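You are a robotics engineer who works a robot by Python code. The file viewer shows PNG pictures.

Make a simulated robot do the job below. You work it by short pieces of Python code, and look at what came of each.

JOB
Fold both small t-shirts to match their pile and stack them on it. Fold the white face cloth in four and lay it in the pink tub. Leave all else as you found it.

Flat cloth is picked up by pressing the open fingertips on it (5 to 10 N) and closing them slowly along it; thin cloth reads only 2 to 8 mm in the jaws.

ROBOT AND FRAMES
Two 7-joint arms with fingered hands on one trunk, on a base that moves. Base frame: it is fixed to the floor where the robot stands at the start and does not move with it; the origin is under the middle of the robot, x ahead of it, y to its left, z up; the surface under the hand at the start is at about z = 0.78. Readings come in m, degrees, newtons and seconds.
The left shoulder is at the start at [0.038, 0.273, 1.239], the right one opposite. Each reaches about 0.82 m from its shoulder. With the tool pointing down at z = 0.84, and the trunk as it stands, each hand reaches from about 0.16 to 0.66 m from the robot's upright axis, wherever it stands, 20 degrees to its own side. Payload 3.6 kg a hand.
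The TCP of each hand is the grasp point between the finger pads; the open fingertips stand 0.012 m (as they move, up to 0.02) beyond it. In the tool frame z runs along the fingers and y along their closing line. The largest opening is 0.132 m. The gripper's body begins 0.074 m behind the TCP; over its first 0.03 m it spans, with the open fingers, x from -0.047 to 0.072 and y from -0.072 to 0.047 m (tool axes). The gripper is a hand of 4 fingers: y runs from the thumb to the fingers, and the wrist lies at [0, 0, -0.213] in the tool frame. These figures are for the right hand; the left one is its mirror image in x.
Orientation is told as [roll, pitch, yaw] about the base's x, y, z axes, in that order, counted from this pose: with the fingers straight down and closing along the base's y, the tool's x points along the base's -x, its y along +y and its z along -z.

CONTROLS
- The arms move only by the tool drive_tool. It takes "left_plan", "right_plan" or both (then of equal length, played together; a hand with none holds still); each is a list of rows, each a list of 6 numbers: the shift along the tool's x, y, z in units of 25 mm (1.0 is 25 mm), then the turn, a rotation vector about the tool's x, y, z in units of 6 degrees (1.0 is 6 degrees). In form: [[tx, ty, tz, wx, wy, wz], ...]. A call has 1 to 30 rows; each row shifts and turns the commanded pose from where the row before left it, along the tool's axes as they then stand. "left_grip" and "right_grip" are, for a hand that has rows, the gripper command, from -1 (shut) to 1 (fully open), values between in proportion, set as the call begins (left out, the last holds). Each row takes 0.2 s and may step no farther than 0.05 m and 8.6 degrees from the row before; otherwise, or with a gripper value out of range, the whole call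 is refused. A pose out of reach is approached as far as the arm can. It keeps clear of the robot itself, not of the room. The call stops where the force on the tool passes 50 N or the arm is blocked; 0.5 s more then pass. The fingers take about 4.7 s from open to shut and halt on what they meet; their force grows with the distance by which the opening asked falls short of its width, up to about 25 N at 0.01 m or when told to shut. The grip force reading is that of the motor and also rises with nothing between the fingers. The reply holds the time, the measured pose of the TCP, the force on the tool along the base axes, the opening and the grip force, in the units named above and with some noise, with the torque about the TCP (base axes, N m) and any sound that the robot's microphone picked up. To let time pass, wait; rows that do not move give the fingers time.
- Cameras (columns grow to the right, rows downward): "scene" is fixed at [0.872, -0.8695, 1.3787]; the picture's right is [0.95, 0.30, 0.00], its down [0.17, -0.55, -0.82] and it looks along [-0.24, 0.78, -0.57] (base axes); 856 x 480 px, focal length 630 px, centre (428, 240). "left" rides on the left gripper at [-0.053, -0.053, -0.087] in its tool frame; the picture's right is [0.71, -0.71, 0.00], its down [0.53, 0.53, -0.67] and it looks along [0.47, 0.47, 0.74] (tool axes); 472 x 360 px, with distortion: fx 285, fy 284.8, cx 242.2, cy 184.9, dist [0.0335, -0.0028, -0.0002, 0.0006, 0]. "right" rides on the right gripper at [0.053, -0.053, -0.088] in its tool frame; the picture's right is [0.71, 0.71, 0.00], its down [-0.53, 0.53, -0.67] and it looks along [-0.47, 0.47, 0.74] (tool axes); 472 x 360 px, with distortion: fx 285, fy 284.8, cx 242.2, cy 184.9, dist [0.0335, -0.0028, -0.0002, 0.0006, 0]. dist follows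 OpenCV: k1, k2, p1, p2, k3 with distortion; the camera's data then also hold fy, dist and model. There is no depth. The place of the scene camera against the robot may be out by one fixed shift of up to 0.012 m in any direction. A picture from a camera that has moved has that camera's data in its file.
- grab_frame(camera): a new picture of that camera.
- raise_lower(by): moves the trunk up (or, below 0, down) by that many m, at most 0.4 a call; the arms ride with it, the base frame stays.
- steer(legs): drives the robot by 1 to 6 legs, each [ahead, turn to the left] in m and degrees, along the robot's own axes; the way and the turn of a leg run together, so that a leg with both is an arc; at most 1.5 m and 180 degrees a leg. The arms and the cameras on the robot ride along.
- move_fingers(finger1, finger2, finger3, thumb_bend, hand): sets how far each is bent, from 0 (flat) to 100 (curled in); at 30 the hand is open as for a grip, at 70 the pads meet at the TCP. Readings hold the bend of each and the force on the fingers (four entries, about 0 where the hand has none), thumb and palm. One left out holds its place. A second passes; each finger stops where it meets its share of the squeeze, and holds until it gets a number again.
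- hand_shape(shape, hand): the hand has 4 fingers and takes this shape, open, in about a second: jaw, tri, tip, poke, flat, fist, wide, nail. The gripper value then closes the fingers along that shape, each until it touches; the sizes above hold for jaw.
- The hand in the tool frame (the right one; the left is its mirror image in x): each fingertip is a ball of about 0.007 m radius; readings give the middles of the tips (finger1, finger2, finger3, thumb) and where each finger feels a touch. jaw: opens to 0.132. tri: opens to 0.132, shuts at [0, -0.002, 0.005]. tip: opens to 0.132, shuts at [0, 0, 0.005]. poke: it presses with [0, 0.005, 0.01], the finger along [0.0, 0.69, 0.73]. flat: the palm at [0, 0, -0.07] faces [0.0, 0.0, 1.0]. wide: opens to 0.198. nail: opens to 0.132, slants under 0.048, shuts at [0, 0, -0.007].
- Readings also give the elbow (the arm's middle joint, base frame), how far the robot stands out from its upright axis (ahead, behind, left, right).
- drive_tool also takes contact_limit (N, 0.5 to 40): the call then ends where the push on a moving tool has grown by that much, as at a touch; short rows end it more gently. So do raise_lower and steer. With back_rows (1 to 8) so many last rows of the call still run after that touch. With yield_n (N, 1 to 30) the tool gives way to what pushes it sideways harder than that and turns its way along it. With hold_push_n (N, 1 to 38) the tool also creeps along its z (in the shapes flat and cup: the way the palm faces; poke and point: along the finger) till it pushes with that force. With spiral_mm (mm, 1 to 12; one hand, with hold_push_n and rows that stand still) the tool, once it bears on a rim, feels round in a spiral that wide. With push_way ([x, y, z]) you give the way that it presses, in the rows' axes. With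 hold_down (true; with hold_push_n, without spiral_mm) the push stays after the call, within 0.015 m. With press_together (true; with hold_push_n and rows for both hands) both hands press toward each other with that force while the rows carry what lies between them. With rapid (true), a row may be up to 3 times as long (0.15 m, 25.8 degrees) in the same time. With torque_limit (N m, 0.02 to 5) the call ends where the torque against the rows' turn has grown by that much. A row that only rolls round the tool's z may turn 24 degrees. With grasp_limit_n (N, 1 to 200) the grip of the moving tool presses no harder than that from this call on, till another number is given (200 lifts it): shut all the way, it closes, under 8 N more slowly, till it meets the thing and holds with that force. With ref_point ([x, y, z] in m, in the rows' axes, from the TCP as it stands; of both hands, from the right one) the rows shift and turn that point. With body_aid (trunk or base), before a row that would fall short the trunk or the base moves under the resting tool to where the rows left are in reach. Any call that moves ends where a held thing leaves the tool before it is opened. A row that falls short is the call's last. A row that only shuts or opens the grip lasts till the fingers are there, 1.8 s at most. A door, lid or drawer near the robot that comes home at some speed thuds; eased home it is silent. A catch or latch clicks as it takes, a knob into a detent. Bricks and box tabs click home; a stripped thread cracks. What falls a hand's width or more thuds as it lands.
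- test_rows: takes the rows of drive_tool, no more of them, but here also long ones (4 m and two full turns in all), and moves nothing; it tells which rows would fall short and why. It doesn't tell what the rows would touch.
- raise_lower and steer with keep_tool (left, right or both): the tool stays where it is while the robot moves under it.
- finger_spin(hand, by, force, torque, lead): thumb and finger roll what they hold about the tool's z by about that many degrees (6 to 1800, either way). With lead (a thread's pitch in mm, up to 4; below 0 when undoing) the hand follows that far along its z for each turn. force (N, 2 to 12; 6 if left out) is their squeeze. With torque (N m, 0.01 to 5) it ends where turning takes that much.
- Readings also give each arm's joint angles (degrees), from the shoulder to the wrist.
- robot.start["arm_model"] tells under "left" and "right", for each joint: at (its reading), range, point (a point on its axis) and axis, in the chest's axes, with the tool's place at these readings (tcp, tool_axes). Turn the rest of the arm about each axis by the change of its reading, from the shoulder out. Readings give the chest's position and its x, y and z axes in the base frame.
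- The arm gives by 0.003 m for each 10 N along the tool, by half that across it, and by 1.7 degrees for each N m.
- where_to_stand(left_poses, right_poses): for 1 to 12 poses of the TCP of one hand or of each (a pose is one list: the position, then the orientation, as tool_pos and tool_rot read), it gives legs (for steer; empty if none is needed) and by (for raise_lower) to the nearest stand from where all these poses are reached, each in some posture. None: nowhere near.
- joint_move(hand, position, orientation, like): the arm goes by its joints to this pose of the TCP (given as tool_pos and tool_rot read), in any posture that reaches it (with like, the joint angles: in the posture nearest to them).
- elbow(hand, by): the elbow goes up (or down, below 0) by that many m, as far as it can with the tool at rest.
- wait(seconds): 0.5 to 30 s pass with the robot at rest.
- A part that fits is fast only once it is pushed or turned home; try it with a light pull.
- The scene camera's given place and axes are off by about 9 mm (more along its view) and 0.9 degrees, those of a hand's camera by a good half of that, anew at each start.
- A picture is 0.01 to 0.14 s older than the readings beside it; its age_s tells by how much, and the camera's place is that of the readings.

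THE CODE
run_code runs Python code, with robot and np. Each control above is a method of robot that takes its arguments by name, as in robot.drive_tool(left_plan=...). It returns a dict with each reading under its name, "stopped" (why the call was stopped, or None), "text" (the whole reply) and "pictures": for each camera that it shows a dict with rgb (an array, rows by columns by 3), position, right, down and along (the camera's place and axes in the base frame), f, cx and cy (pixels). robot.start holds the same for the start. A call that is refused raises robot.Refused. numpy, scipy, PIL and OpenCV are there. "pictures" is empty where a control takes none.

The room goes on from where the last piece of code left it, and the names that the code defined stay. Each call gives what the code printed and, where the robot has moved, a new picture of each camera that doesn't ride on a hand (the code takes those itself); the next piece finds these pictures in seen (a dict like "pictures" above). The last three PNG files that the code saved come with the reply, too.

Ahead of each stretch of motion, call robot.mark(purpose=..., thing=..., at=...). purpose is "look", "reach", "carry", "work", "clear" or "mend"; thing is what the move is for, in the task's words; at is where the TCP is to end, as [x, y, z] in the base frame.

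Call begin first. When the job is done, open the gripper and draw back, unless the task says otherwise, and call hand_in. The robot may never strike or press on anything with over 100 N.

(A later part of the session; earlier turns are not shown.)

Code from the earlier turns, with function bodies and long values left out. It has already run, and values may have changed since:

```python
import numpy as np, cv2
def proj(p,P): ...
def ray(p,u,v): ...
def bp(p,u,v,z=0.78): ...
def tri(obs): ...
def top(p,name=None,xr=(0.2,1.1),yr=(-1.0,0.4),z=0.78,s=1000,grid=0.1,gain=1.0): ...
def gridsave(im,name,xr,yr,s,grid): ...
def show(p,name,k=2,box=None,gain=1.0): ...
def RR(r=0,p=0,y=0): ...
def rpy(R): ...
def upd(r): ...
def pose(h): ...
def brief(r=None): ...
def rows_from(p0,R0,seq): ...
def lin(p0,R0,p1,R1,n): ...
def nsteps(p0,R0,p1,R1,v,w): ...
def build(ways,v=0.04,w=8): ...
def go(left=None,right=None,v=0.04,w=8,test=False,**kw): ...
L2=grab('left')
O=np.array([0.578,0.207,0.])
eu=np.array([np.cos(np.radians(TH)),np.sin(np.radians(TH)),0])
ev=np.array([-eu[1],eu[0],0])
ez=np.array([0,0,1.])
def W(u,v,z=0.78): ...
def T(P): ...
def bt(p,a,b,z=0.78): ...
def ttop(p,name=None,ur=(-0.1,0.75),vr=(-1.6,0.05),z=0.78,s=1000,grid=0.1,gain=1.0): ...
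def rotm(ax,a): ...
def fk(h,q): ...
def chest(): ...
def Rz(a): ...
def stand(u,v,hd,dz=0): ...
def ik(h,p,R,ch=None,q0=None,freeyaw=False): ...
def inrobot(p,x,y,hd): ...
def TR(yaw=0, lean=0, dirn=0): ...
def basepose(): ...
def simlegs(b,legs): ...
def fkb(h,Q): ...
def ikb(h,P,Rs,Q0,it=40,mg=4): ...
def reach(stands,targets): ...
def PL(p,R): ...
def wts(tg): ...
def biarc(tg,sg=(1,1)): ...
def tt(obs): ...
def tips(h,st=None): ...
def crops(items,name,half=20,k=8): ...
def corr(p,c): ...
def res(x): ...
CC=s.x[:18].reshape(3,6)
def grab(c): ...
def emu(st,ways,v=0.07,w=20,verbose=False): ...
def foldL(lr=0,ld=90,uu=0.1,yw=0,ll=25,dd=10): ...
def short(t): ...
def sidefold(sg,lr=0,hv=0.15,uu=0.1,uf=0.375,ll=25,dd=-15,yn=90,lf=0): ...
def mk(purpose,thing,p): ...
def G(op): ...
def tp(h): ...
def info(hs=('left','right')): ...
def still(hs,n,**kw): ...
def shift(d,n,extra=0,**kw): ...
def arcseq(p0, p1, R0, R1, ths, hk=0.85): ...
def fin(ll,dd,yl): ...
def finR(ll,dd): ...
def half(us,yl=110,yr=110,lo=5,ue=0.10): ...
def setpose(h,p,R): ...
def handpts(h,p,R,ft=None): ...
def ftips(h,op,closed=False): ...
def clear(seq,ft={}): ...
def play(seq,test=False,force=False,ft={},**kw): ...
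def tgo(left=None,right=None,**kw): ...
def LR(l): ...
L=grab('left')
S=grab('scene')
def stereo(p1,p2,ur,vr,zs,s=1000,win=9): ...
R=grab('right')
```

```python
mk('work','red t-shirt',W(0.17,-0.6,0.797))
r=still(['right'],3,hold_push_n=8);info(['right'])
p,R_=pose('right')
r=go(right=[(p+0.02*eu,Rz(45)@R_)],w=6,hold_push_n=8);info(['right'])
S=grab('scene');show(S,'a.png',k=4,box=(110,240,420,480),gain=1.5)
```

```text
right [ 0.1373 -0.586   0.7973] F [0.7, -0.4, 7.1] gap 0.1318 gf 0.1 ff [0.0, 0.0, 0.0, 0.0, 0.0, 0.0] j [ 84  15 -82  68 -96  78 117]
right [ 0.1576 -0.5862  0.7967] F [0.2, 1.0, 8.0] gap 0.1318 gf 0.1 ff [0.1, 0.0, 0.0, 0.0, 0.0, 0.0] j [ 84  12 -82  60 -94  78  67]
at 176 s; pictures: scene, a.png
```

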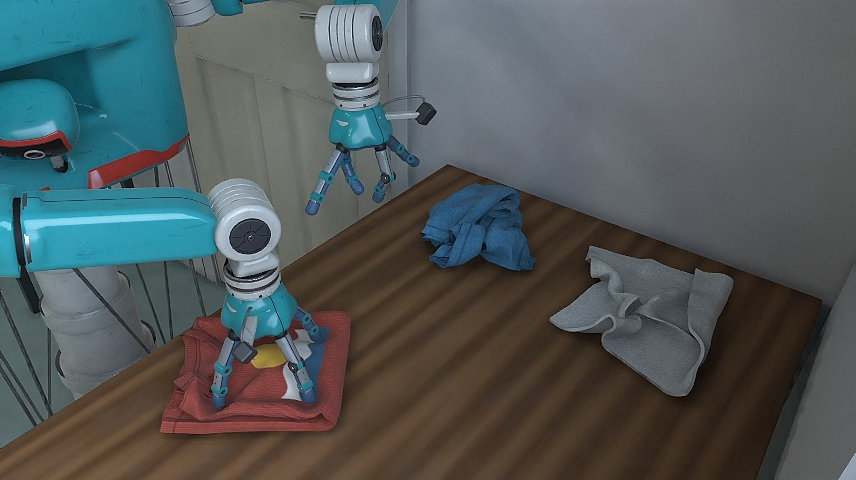

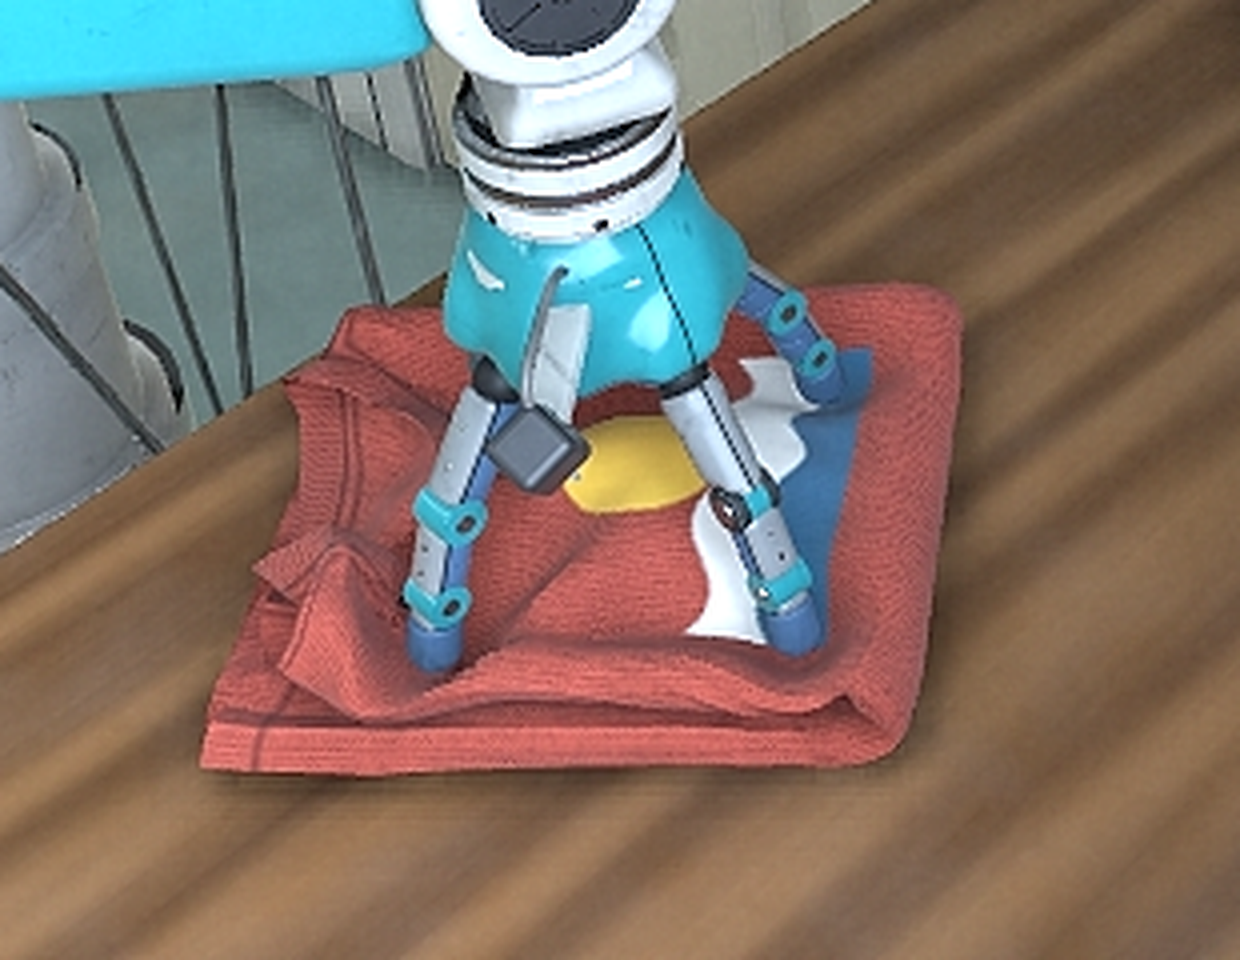

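```python
p,R_=pose('right')
r=tgo(right=[(p+0.015*eu-0.01*ev,Rz(138)@R_)],w=7,hold_push_n=8);info(['right'])
p,R_=pose('right')
r=tgo(right=[(p+0.045*ez,None),(W(0.13,-0.70,0.91),TR(170))],v=[0.02,0.035]);info(['right'])
S=grab('scene');show(S,'a.png',k=4,box=(110,240,420,480),gain=1.5)
ttop(S,'c.png',ur=(-0.05,0.4),vr=(-0.8,-0.35),z=0.8,s=2400,gain=1.4,grid=0.05)
```

```text
clear hands 0.070 lowL 0.915 lowR 0.783 wall 0.250 back 0.419
right [ 0.173  -0.5953  0.7965] F [0.0, 0.0, 7.5] gap 0.1315 gf 0.1 ff [0.0, 0.1, 0.0, 0.0, 0.0, 0.0] j [ 86  13 -84  57 -91  76 -74]
clear hands 0.059 lowL 0.915 lowR 0.789 wall 0.250 back 0.450
right [ 0.1298 -0.701   0.9062] F [0.2, 0.1, 0.0] gap 0.1318 gf 0.0 ff [0.0, 0.1, 0.0, 0.1, 0.0, 0.0] j [ 90  41 -80  93 -86  83 -10]
at 184 s; pictures: scene, a.png, c.png
```

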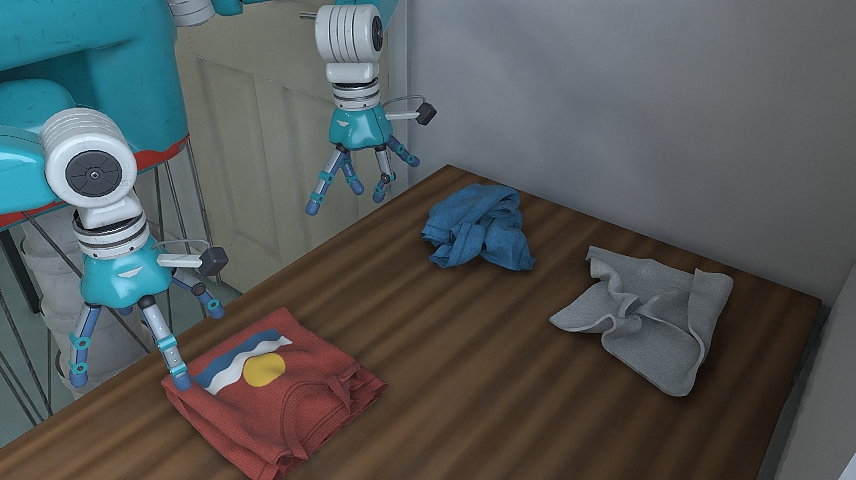

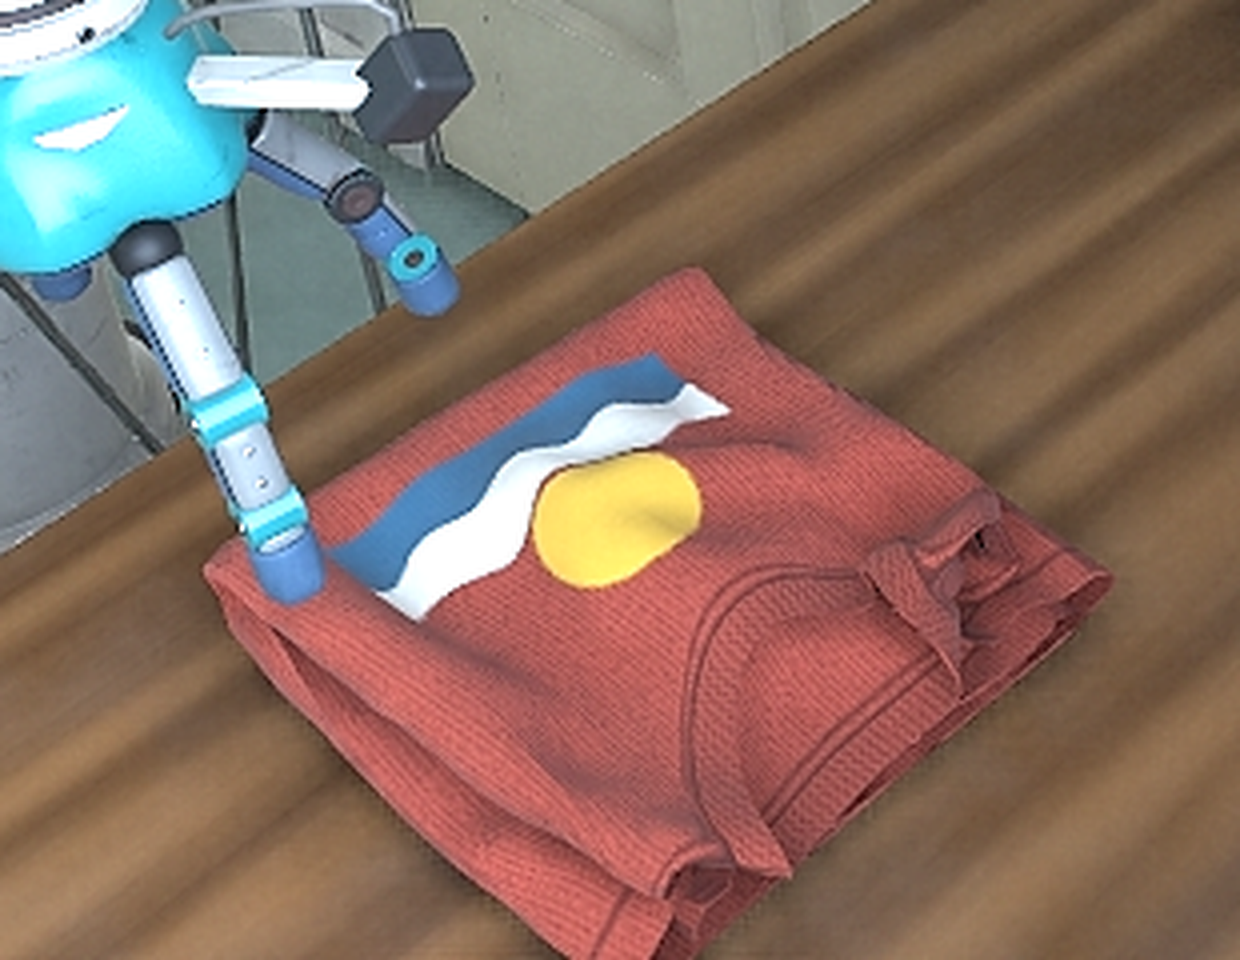

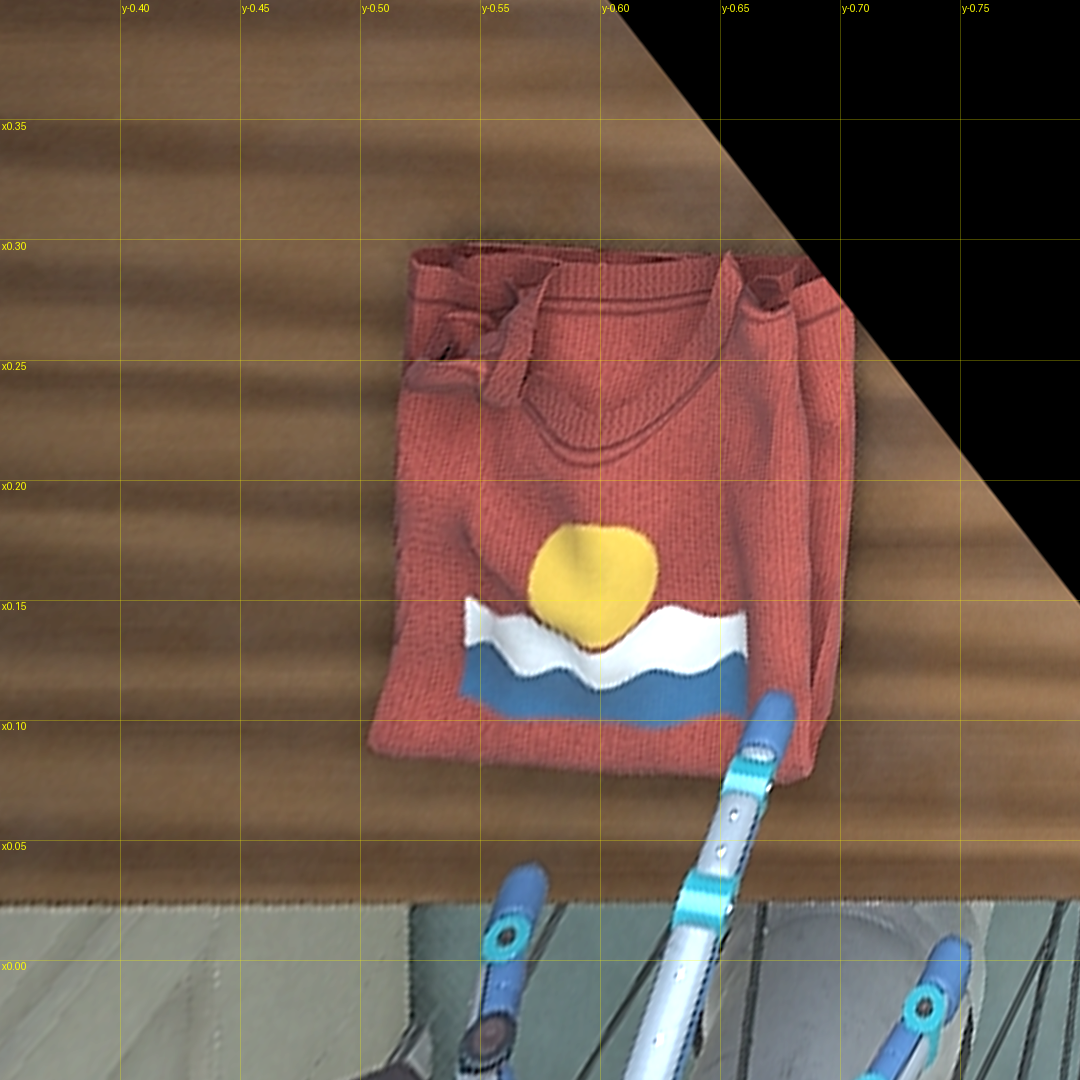

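```python
mk('reach','red t-shirt',W(0.09,-0.533,0.8))
r=upd(robot.hand_shape(shape='tip',hand='right'))
RL=TR(104,4,-76);RRr=TR(104,4,104)
wl=[(W(0.095,-0.47,0.875),RL),(W(0.093,-0.531,0.855),None)];wr=[(W(0.085,-0.71,0.88),RRr),(W(0.085,-0.668,0.855),None)]
r=tgo(left=wl,right=wr,left_grip=G(0.03),right_grip=G(0.03),v=0.025,w=6);
r=still(['left','right'],3);info()
L=grab('left');R=grab('right');show(L,'a.png')
ttop(R,'b.png',ur=(0,0.25),vr=(-0.75,-0.45),z=0.795,s=3600,gain=1.2,grid=0.05)
ttop(L,'c.png',ur=(0,0.25),vr=(-0.75,-0.45),z=0.795,s=3600,gain=1.2,grid=0.05)
```

```text
clear hands 0.019 lowL 0.842 lowR 0.842 wall 0.253 back 0.466
left [ 0.0929 -0.5308  0.8554] F [0.1, 0.2, 0.1] gap 0.0294 gf 0.1 ff [0.0, 0.1, 0.0, 0.0, 0.0, 0.0] j [ 87  36 -83  99 -92  75  94]
right [ 0.0849 -0.6686  0.8543] F [0.3, 0.2, 0.1] gap 0.0294 gf 0.0 ff [0.0, 0.0, 0.0, 0.0, 0.0, 0.1] j [ 86  38 -83 100 -90  75  65]
at 189 s; pictures: scene, a.png, b.png, c.png
```

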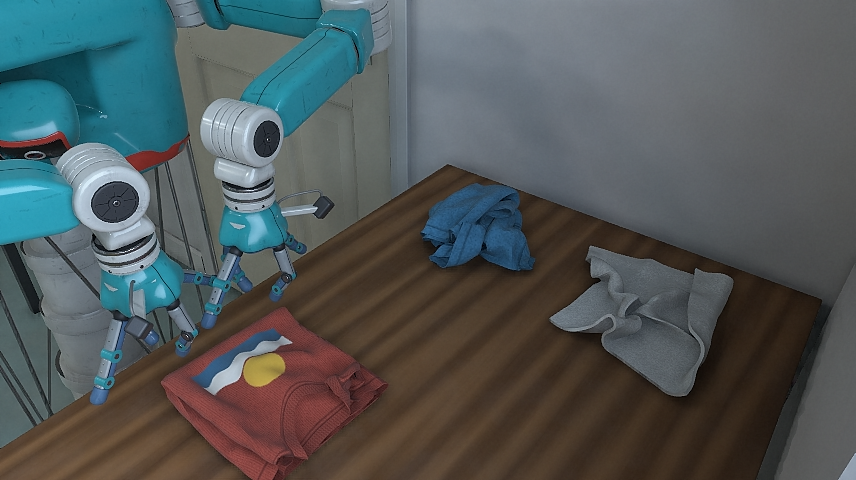

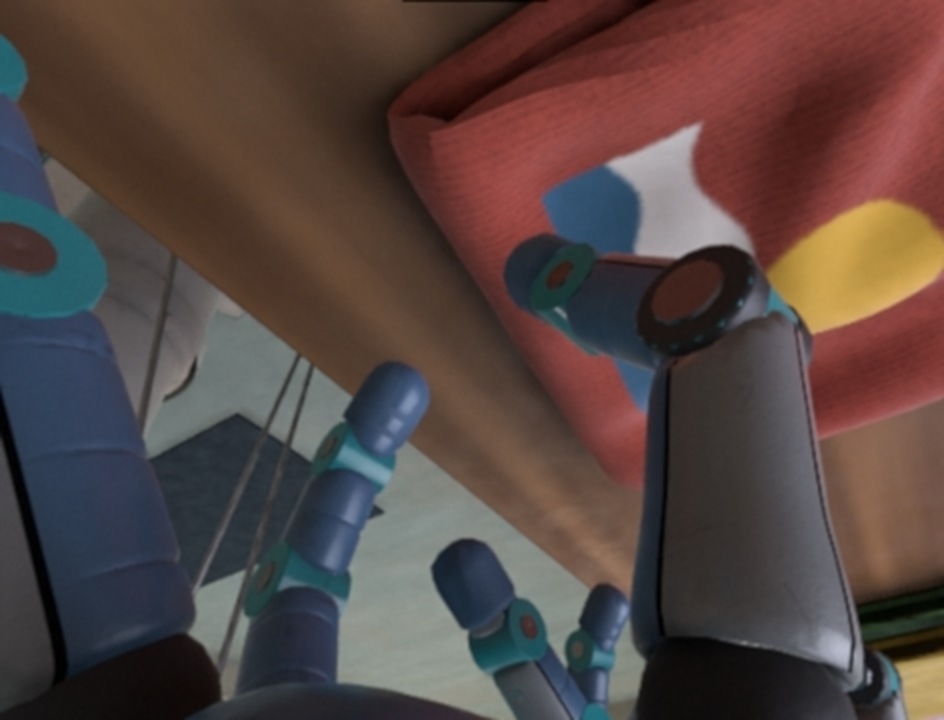

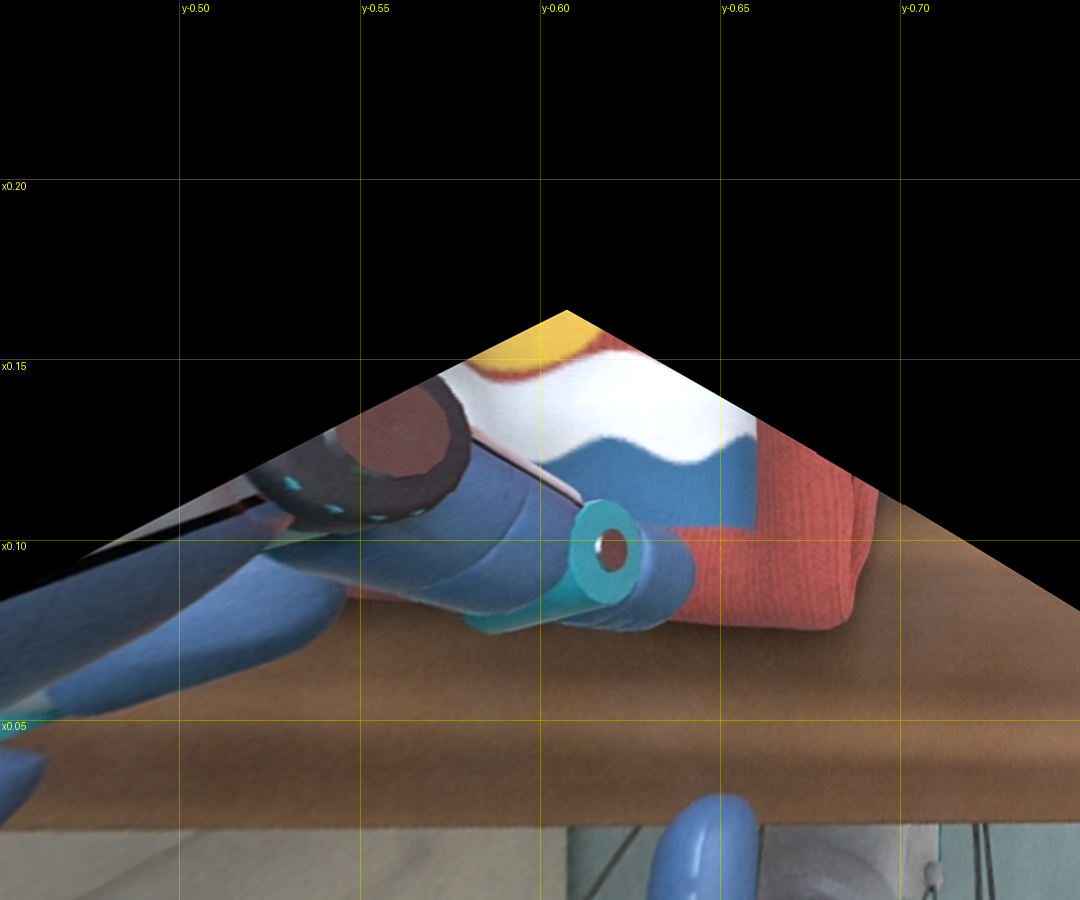

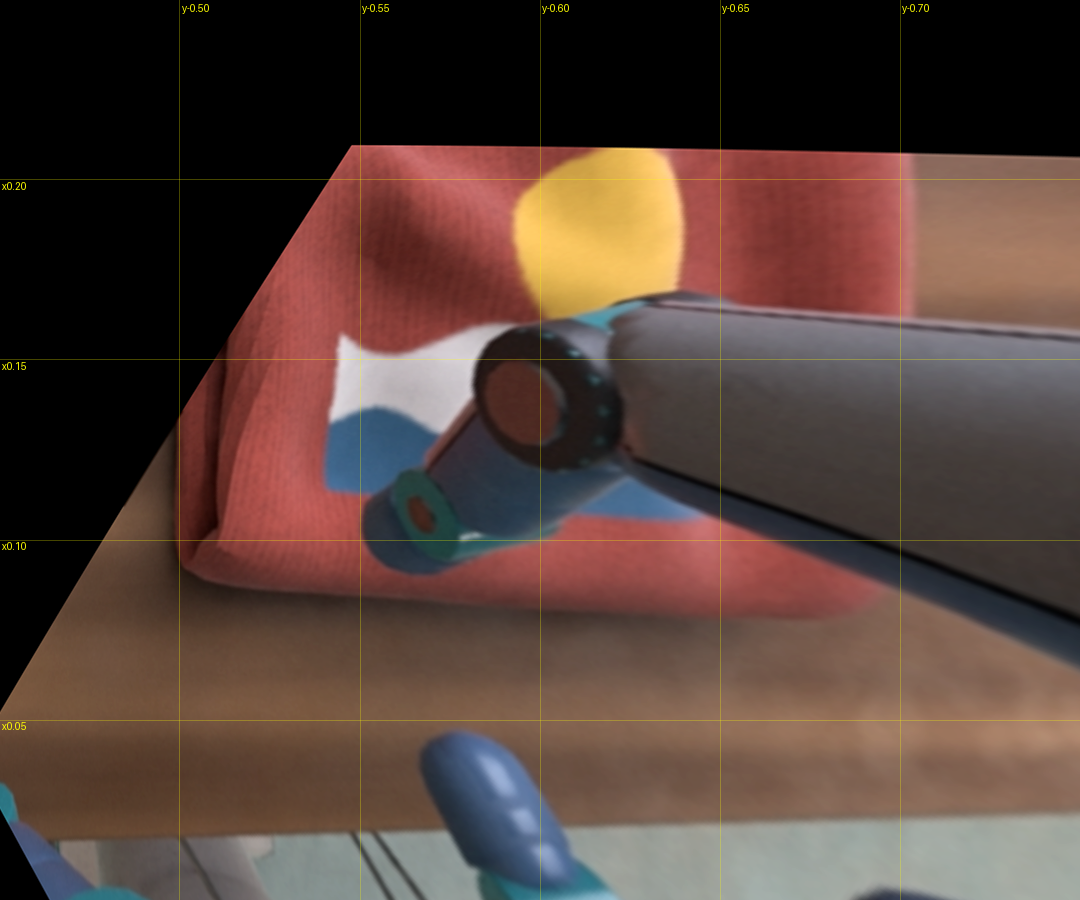

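```python
r=tgo(left=[(W(0.095,-0.533,0.805),None)],right=[(W(0.085,-0.665,0.803),None)],v=0.015);info()
r=still(['left','right'],6,hold_push_n=5);info()
L=grab('left');show(L,'a.png')
r=shift({'left':0.007*eu,'right':0.007*eu},5,extra=3,hold_push_n=5,left_grip=-1,right_grip=-1);info()
L=grab('left');R=grab('right');show(L,'b.png');show(R,'c.png')
```

```text
clear hands 0.014 lowL 0.792 lowR 0.790 wall 0.429 back 0.508
left [ 0.095  -0.5333  0.8051] F [0.2, 0.2, 0.6] gap 0.0294 gf 0.0 ff [0.1, 0.0, 0.1, 0.0, 0.0, 0.1] j [ 83  33 -86  95 -96  71  93]
right [ 0.0847 -0.6652  0.8029] F [0.4, 0.2, 0.3] gap 0.0294 gf 0.1 ff [0.0, 0.0, 0.0, 0.0, 0.0, 0.1] j [ 82  35 -86  97 -95  72  65]
left [ 0.0952 -0.5341  0.801 ] F [0.4, 1.3, 5.1] gap 0.0294 gf 0.0 ff [0.2, 0.1, 0.0, 0.1, 0.0, 0.0] j [ 82  33 -86  95 -97  71  93]
right [ 0.0845 -0.6644  0.7962] F [1.0, -0.8, 4.4] gap 0.0301 gf 0.1 ff [0.0, 0.1, 0.0, 0.0, 0.0, 0.0] j [ 81  34 -86  97 -96  71  65]
left [ 0.1013 -0.5345  0.8012] F [-0.7, 0.8, 4.8] gap 0.0022 gf 24.6 ff [0.0, 0.0, 0.1, 0.1, 0.0, 0.0] j [ 82  32 -86  93 -96  71  92]
right [ 0.091  -0.6638  0.7959] F [-0.4, 0.9, 3.3] gap 0.0026 gf 25.0 ff [0.0, 0.0, 0.1, 0.1, 0.0, 0.0] j [ 81  34 -86  95 -95  71  64]
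at 195 s; pictures: scene, a.png, b.png, c.png
```

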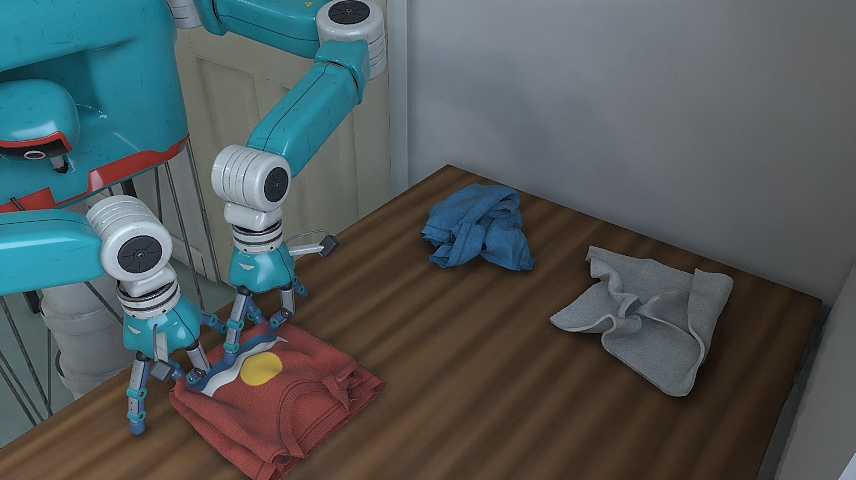

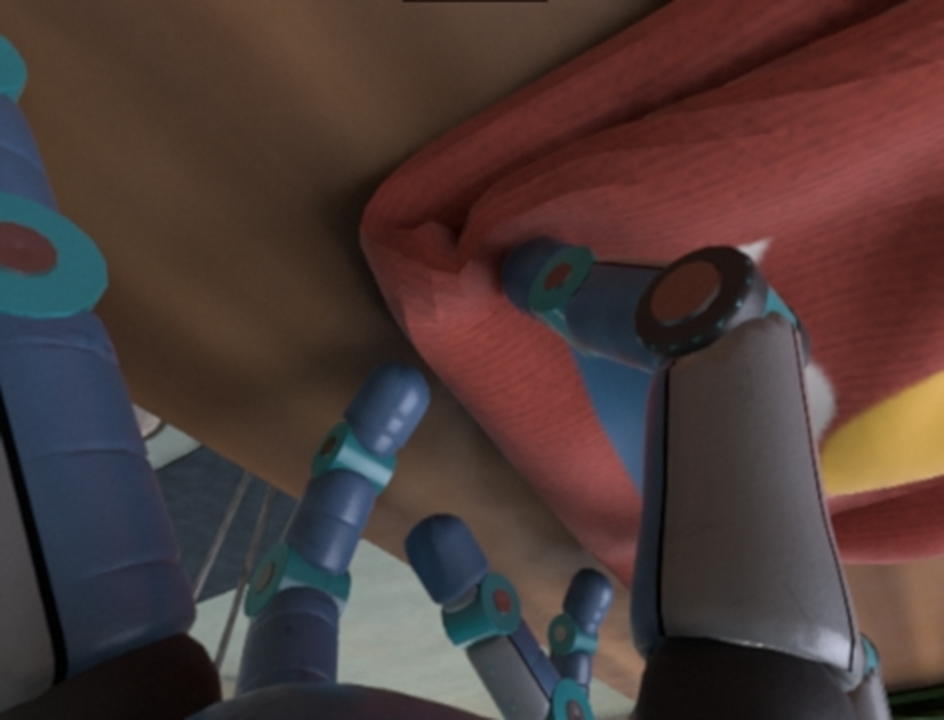

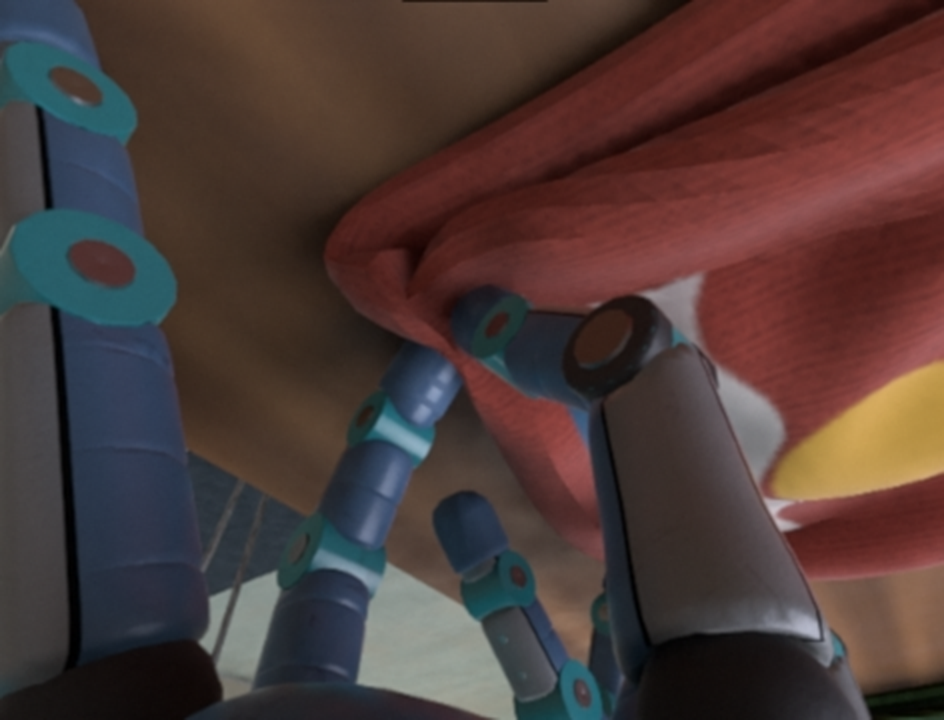

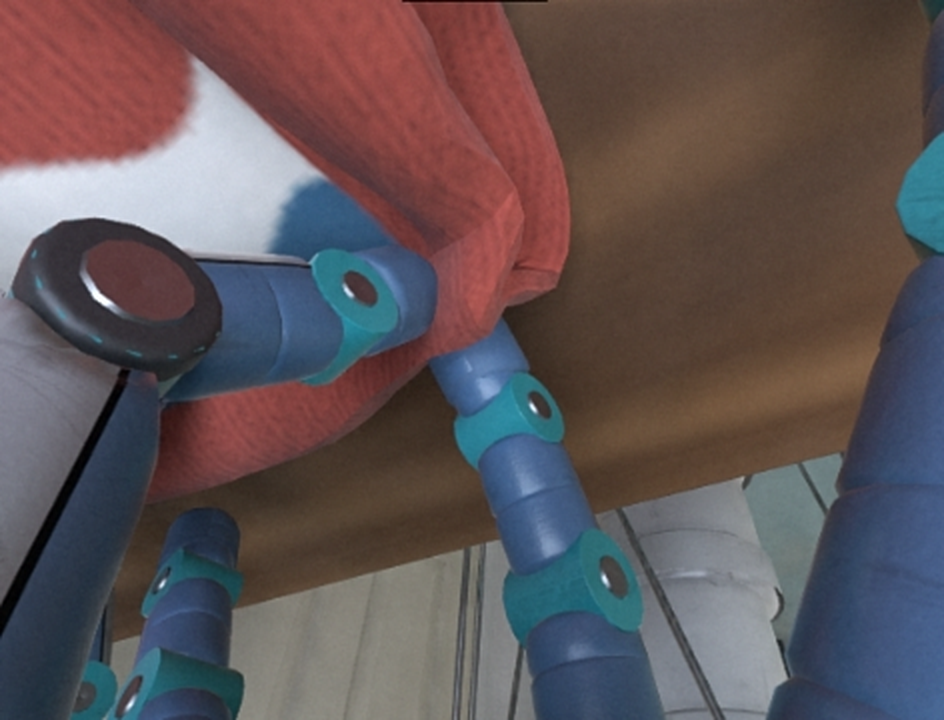

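```python
print('leg foot',bt(corr(L2,CC[1]),157,107,0.0))
def LR2(l): return TR(102,l,-np.degrees(np.arctan2(5,l))),TR(102,l,np.degrees(np.arctan2(5,l)))
mk('carry','red t-shirt',W(0.078,-0.98,0.835))
wl=[(W(0.10,-0.533,0.86),LR2(10)[0]),(W(0.125,-0.532,0.95),LR2(18)[0]),(W(0.17,-0.532,1.05),LR2(25)[0])]
wr=[(W(0.093,-0.665,0.856),LR2(10)[1]),(W(0.121,-0.666,0.947),LR2(18)[1]),(W(0.168,-0.666,1.047),LR2(25)[1])]
r=tgo(left=wl,right=wr,v=0.022);info()
S=grab('scene');show(S,'a.png',k=3,box=(0,60,420,480),gain=1.5)
```

```text
leg foot [ 0.0253 -1.1455  0.    ]
clear hands 0.010 lowL 0.794 lowR 0.788 wall 0.430 back 0.476
left [ 0.1714 -0.532   1.0481] F [-0.4, 0.0, -0.3] gap 0.0016 gf 25.1 ff [0.1, 0.0, 0.0, 0.0, 0.0, 0.0] j [105  42 -76  98 -95  81  91]
right [ 0.1684 -0.6661  1.0452] F [-1.1, 1.4, -1.6] gap 0.0026 gf 24.5 ff [0.1, 0.0, 0.0, 0.0, 0.0, 0.1] j [103  44 -75 100 -96  81  68]
at 199 s; pictures: scene, a.png
```

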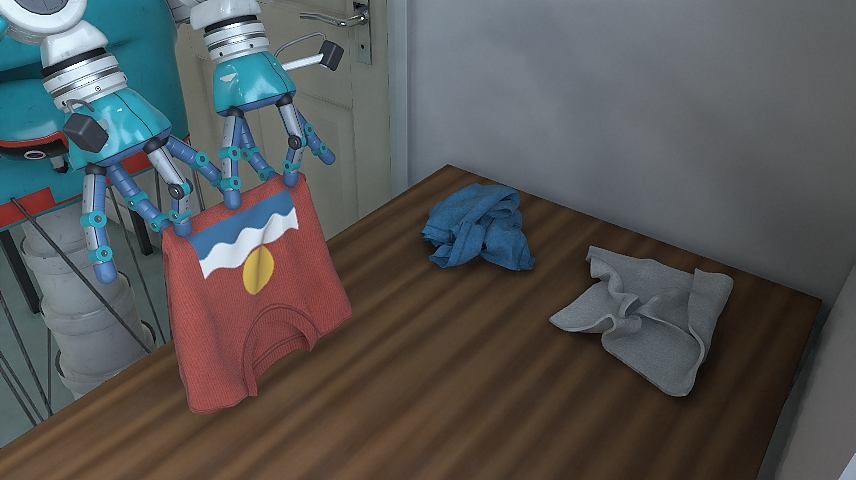

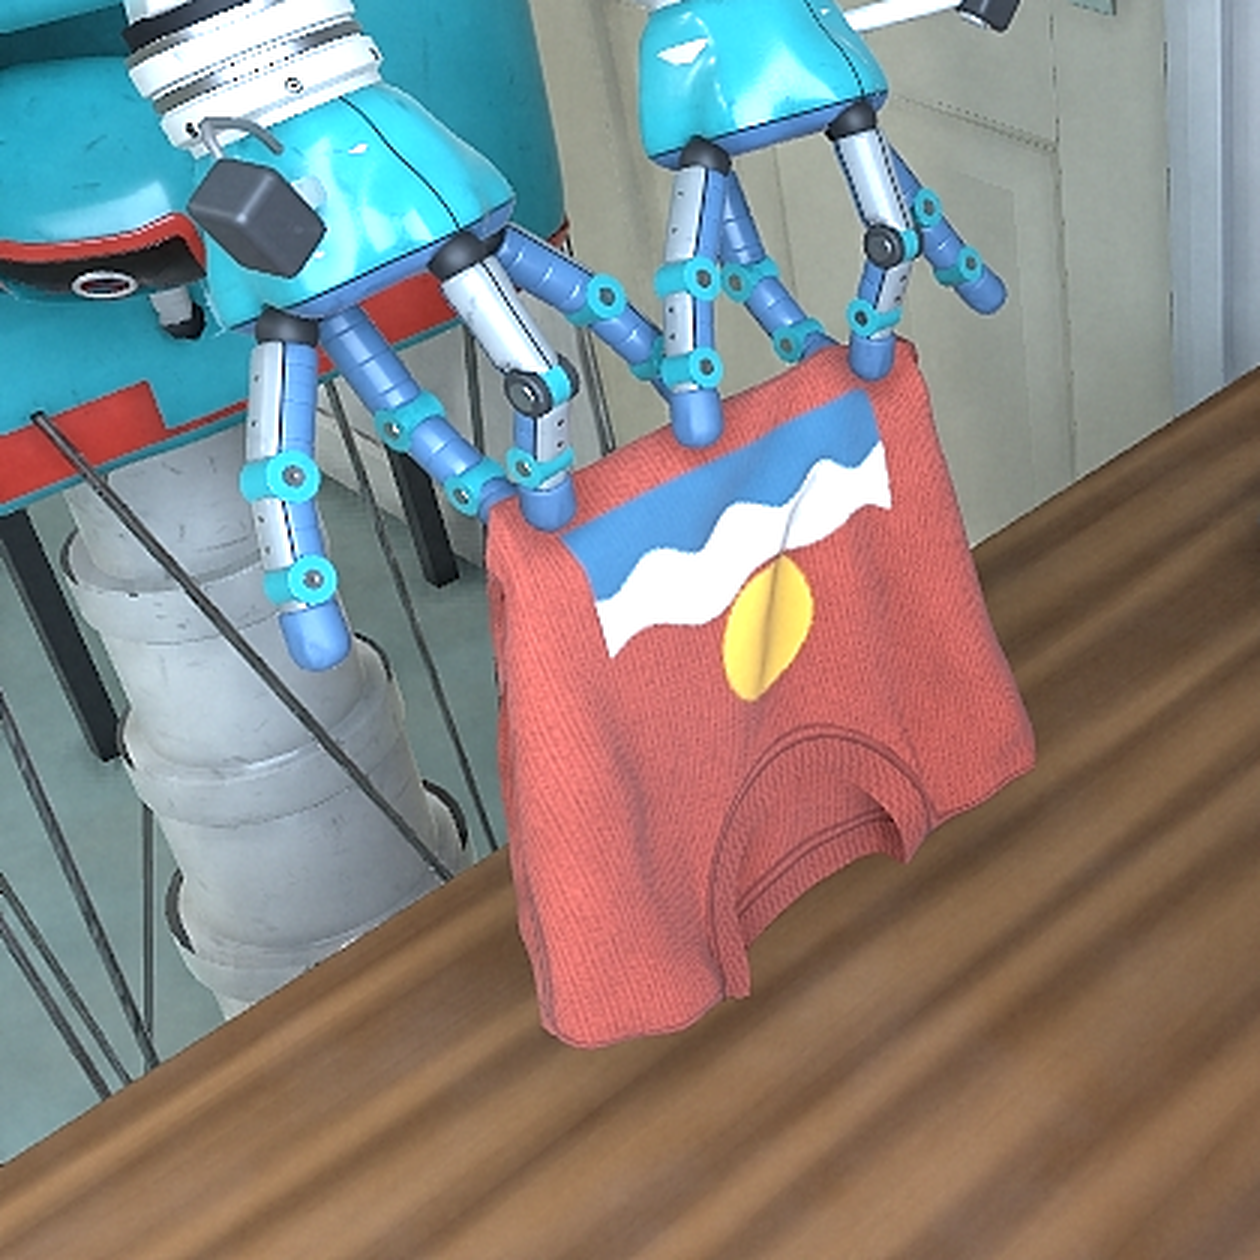

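```python
def bu(p,a,b,u):
    d=ray(p,a,b);o=np.array(p['position']);t=(u-(o-O)@eu)/(d@eu);return T(o+t*d).round(3)
print([bu(S,*x,0.185) for x in [(188,408),(345,315),(248,392),(302,347)]])
b=basepose();print(b)
r=upd(robot.steer(legs=[[0,-90-b[2]],[0.448,0],[0,90]]));print(r['stopped'],basepose());info()
L=grab('left');R=grab('right');show(L,'a.png');show(R,'b.png')
```

```text
[array([ 0.185, -0.71 ,  0.853]), array([ 0.185, -0.479,  0.82 ]), array([ 0.185, -0.64 ,  0.815]), array([ 0.185, -0.555,  0.821])]
[-0.34117081 -0.59536256  0.2       ]
None [-0.34400995 -1.07055535  0.        ]
left [ 0.172  -1.0107  1.0479] F [-0.3, -0.1, -0.3] gap 0.0013 gf 24.9 ff [0.0, 0.0, 0.0, 0.0, 0.1, 0.0] j [104  42 -76  98 -95  81  91]
right [ 0.1678 -1.145   1.0451] F [-1.1, 1.2, -1.6] gap 0.0026 gf 25.5 ff [0.1, 0.0, 0.0, 0.0, 0.0, 0.1] j [103  44 -75 100 -96  81  67]
at 213 s; pictures: scene, a.png, b.png
```

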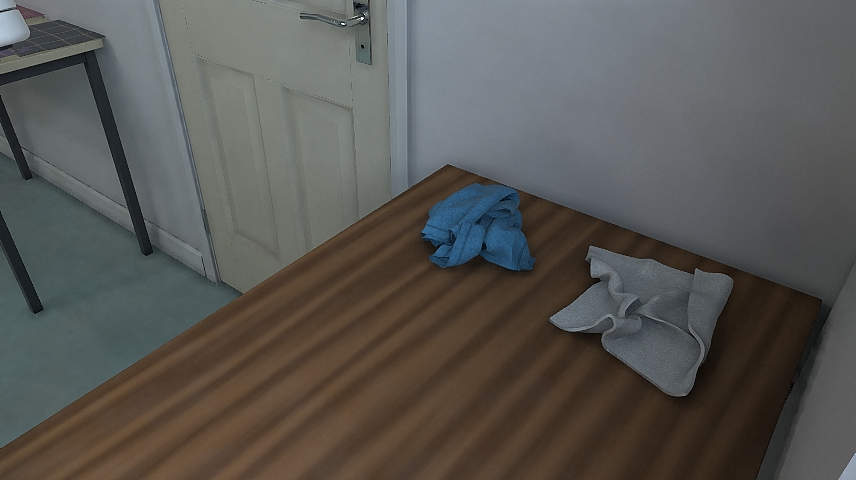

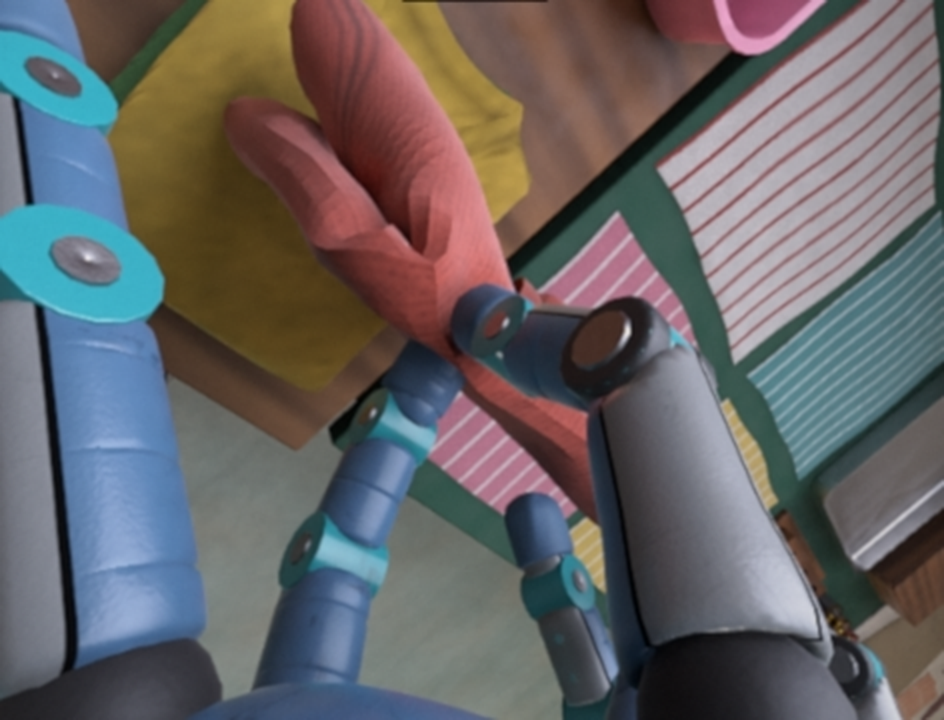

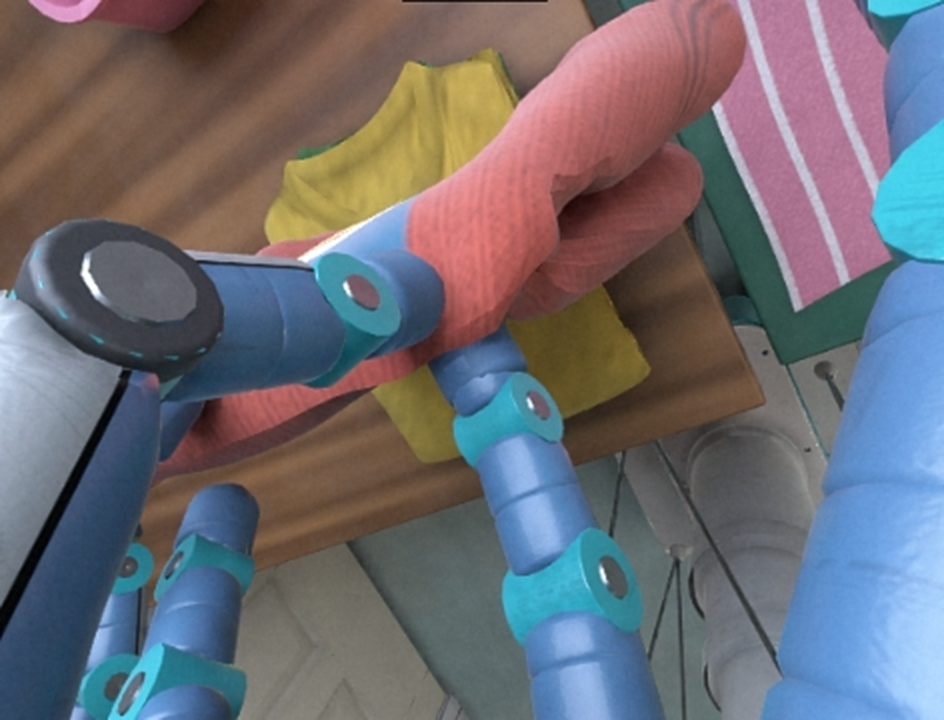

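```python
for z in [0.83,0.86,0.9]:
    print(z,'topL',bt(L,160,0,z),bt(L,146,15,z),'lowL',bt(L,113,57,z),'topR',bt(R,372,15,z),'lowR',bt(R,351,90,z))
print('pile',bt(R,206,32,0.81),bt(R,143,81,0.81),bt(R,247,25,0.81),bt(R,325,185,0.81),bt(R,211,231,0.81),bt(L,157,195,0.81),bt(L,262,52,0.81))
ttop(R,'b.png',ur=(-0.05,0.45),vr=(-1.3,-0.85),z=0.81,s=2000,gain=1.2,grid=0.05)
ttop(L,'a.png',ur=(-0.05,0.45),vr=(-1.3,-0.85),z=0.81,s=2000,gain=1.2,grid=0.05)
```

```text
0.83 topL [ 0.2221 -0.9706  0.83  ] [ 0.204  -0.9716  0.83  ] lowL [ 0.1563 -0.978   0.83  ] topR [ 0.2016 -1.2238  0.83  ] lowR [ 0.154  -1.1878  0.83  ]
0.86 topL [ 0.2178 -0.9679  0.86  ] [ 0.2015 -0.9689  0.86  ] lowL [ 0.1584 -0.9746  0.86  ] topR [ 0.1998 -1.2204  0.86  ] lowR [ 0.157  -1.1881  0.86  ]
0.9 topL [ 0.2122 -0.9644  0.9   ] [ 0.1982 -0.9652  0.9   ] lowL [ 0.1612 -0.9701  0.9   ] topR [ 0.1975 -1.2159  0.9   ] lowR [ 0.161  -1.1884  0.9   ]
pile [ 0.2763 -1.0821  0.81  ] [ 0.2758 -0.982   0.81  ] [ 0.2579 -1.124   0.81  ] [ 0.0676 -1.1239  0.81  ] [ 0.0626 -0.9504  0.81  ] [ 0.0709 -1.126   0.81  ] [ 0.2862 -1.0766  0.81  ]
at 213 s; pictures: b.png, a.png
```

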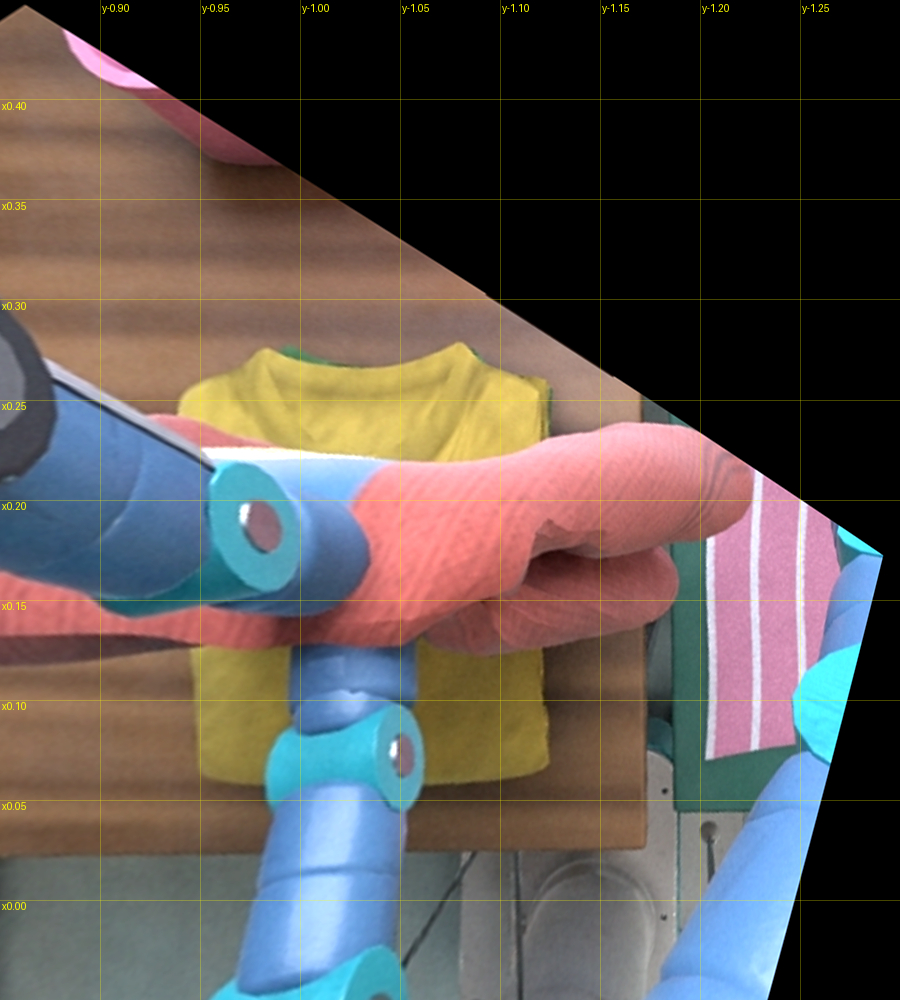

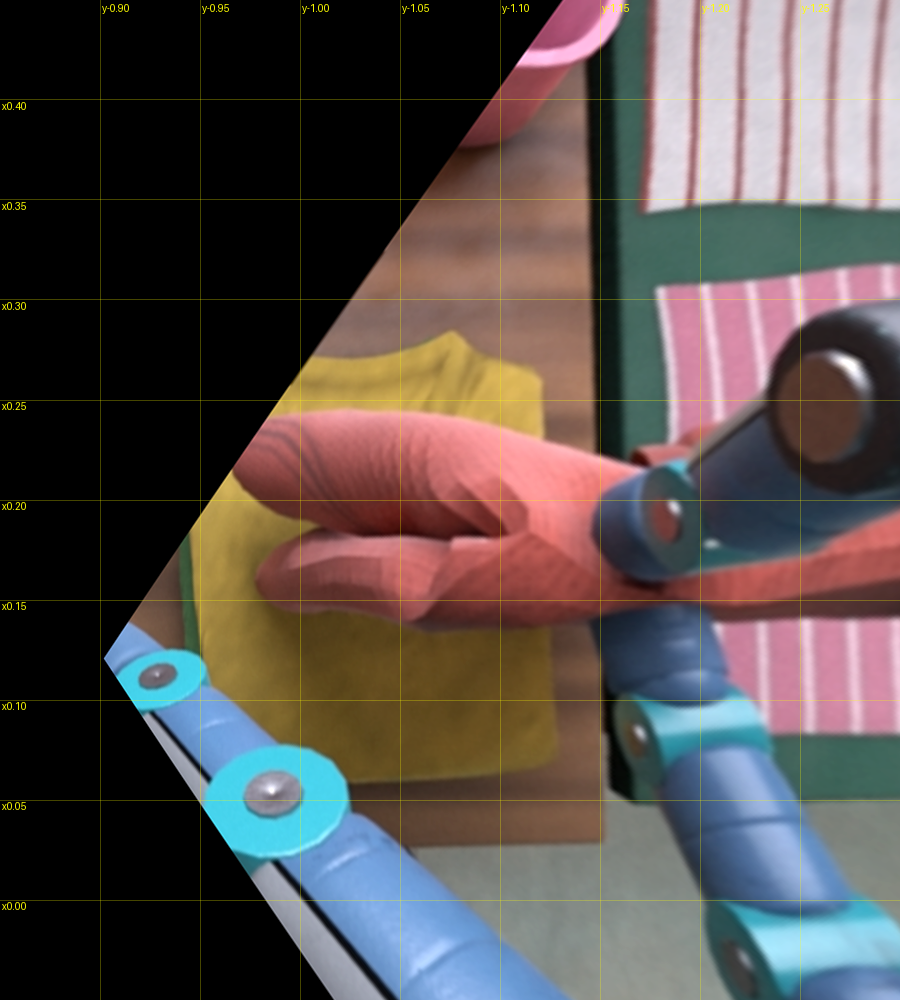

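```python
mk('mend','red t-shirt',W(0.237,-0.52,0.81))
b=basepose()
du,dv=-0.275-b[0],-0.59-b[1];hd=np.degrees(np.arctan2(dv,du));D=np.hypot(du,dv)
r=upd(robot.steer(legs=[[0,hd-b[2]],[D/1.04,0],[0,-hd]]));print(r['stopped'],basepose())
b=basepose()
r=upd(robot.steer(legs=[[-0.185-b[0],-b[2]]]));print(r['stopped'],basepose());info()
```

```text
None [-0.27125348 -0.57938954 -1.2       ]
None [-0.18421419 -0.5810545  -0.3       ]
left [ 0.3324 -0.5226  1.0481] F [0.1, 0.1, -0.3] gap 0.0013 gf 25.2 ff [0.1, 0.0, 0.0, 0.0, 0.2, 0.0] j [104  42 -76  98 -95  81  91]
right [ 0.3293 -0.6567  1.045 ] F [-1.1, 1.1, -1.6] gap 0.0026 gf 24.9 ff [0.0, 0.0, 0.0, 0.0, 0.0, 0.0] j [103  44 -75 100 -96  81  67]
at 226 s; pictures: scene
```

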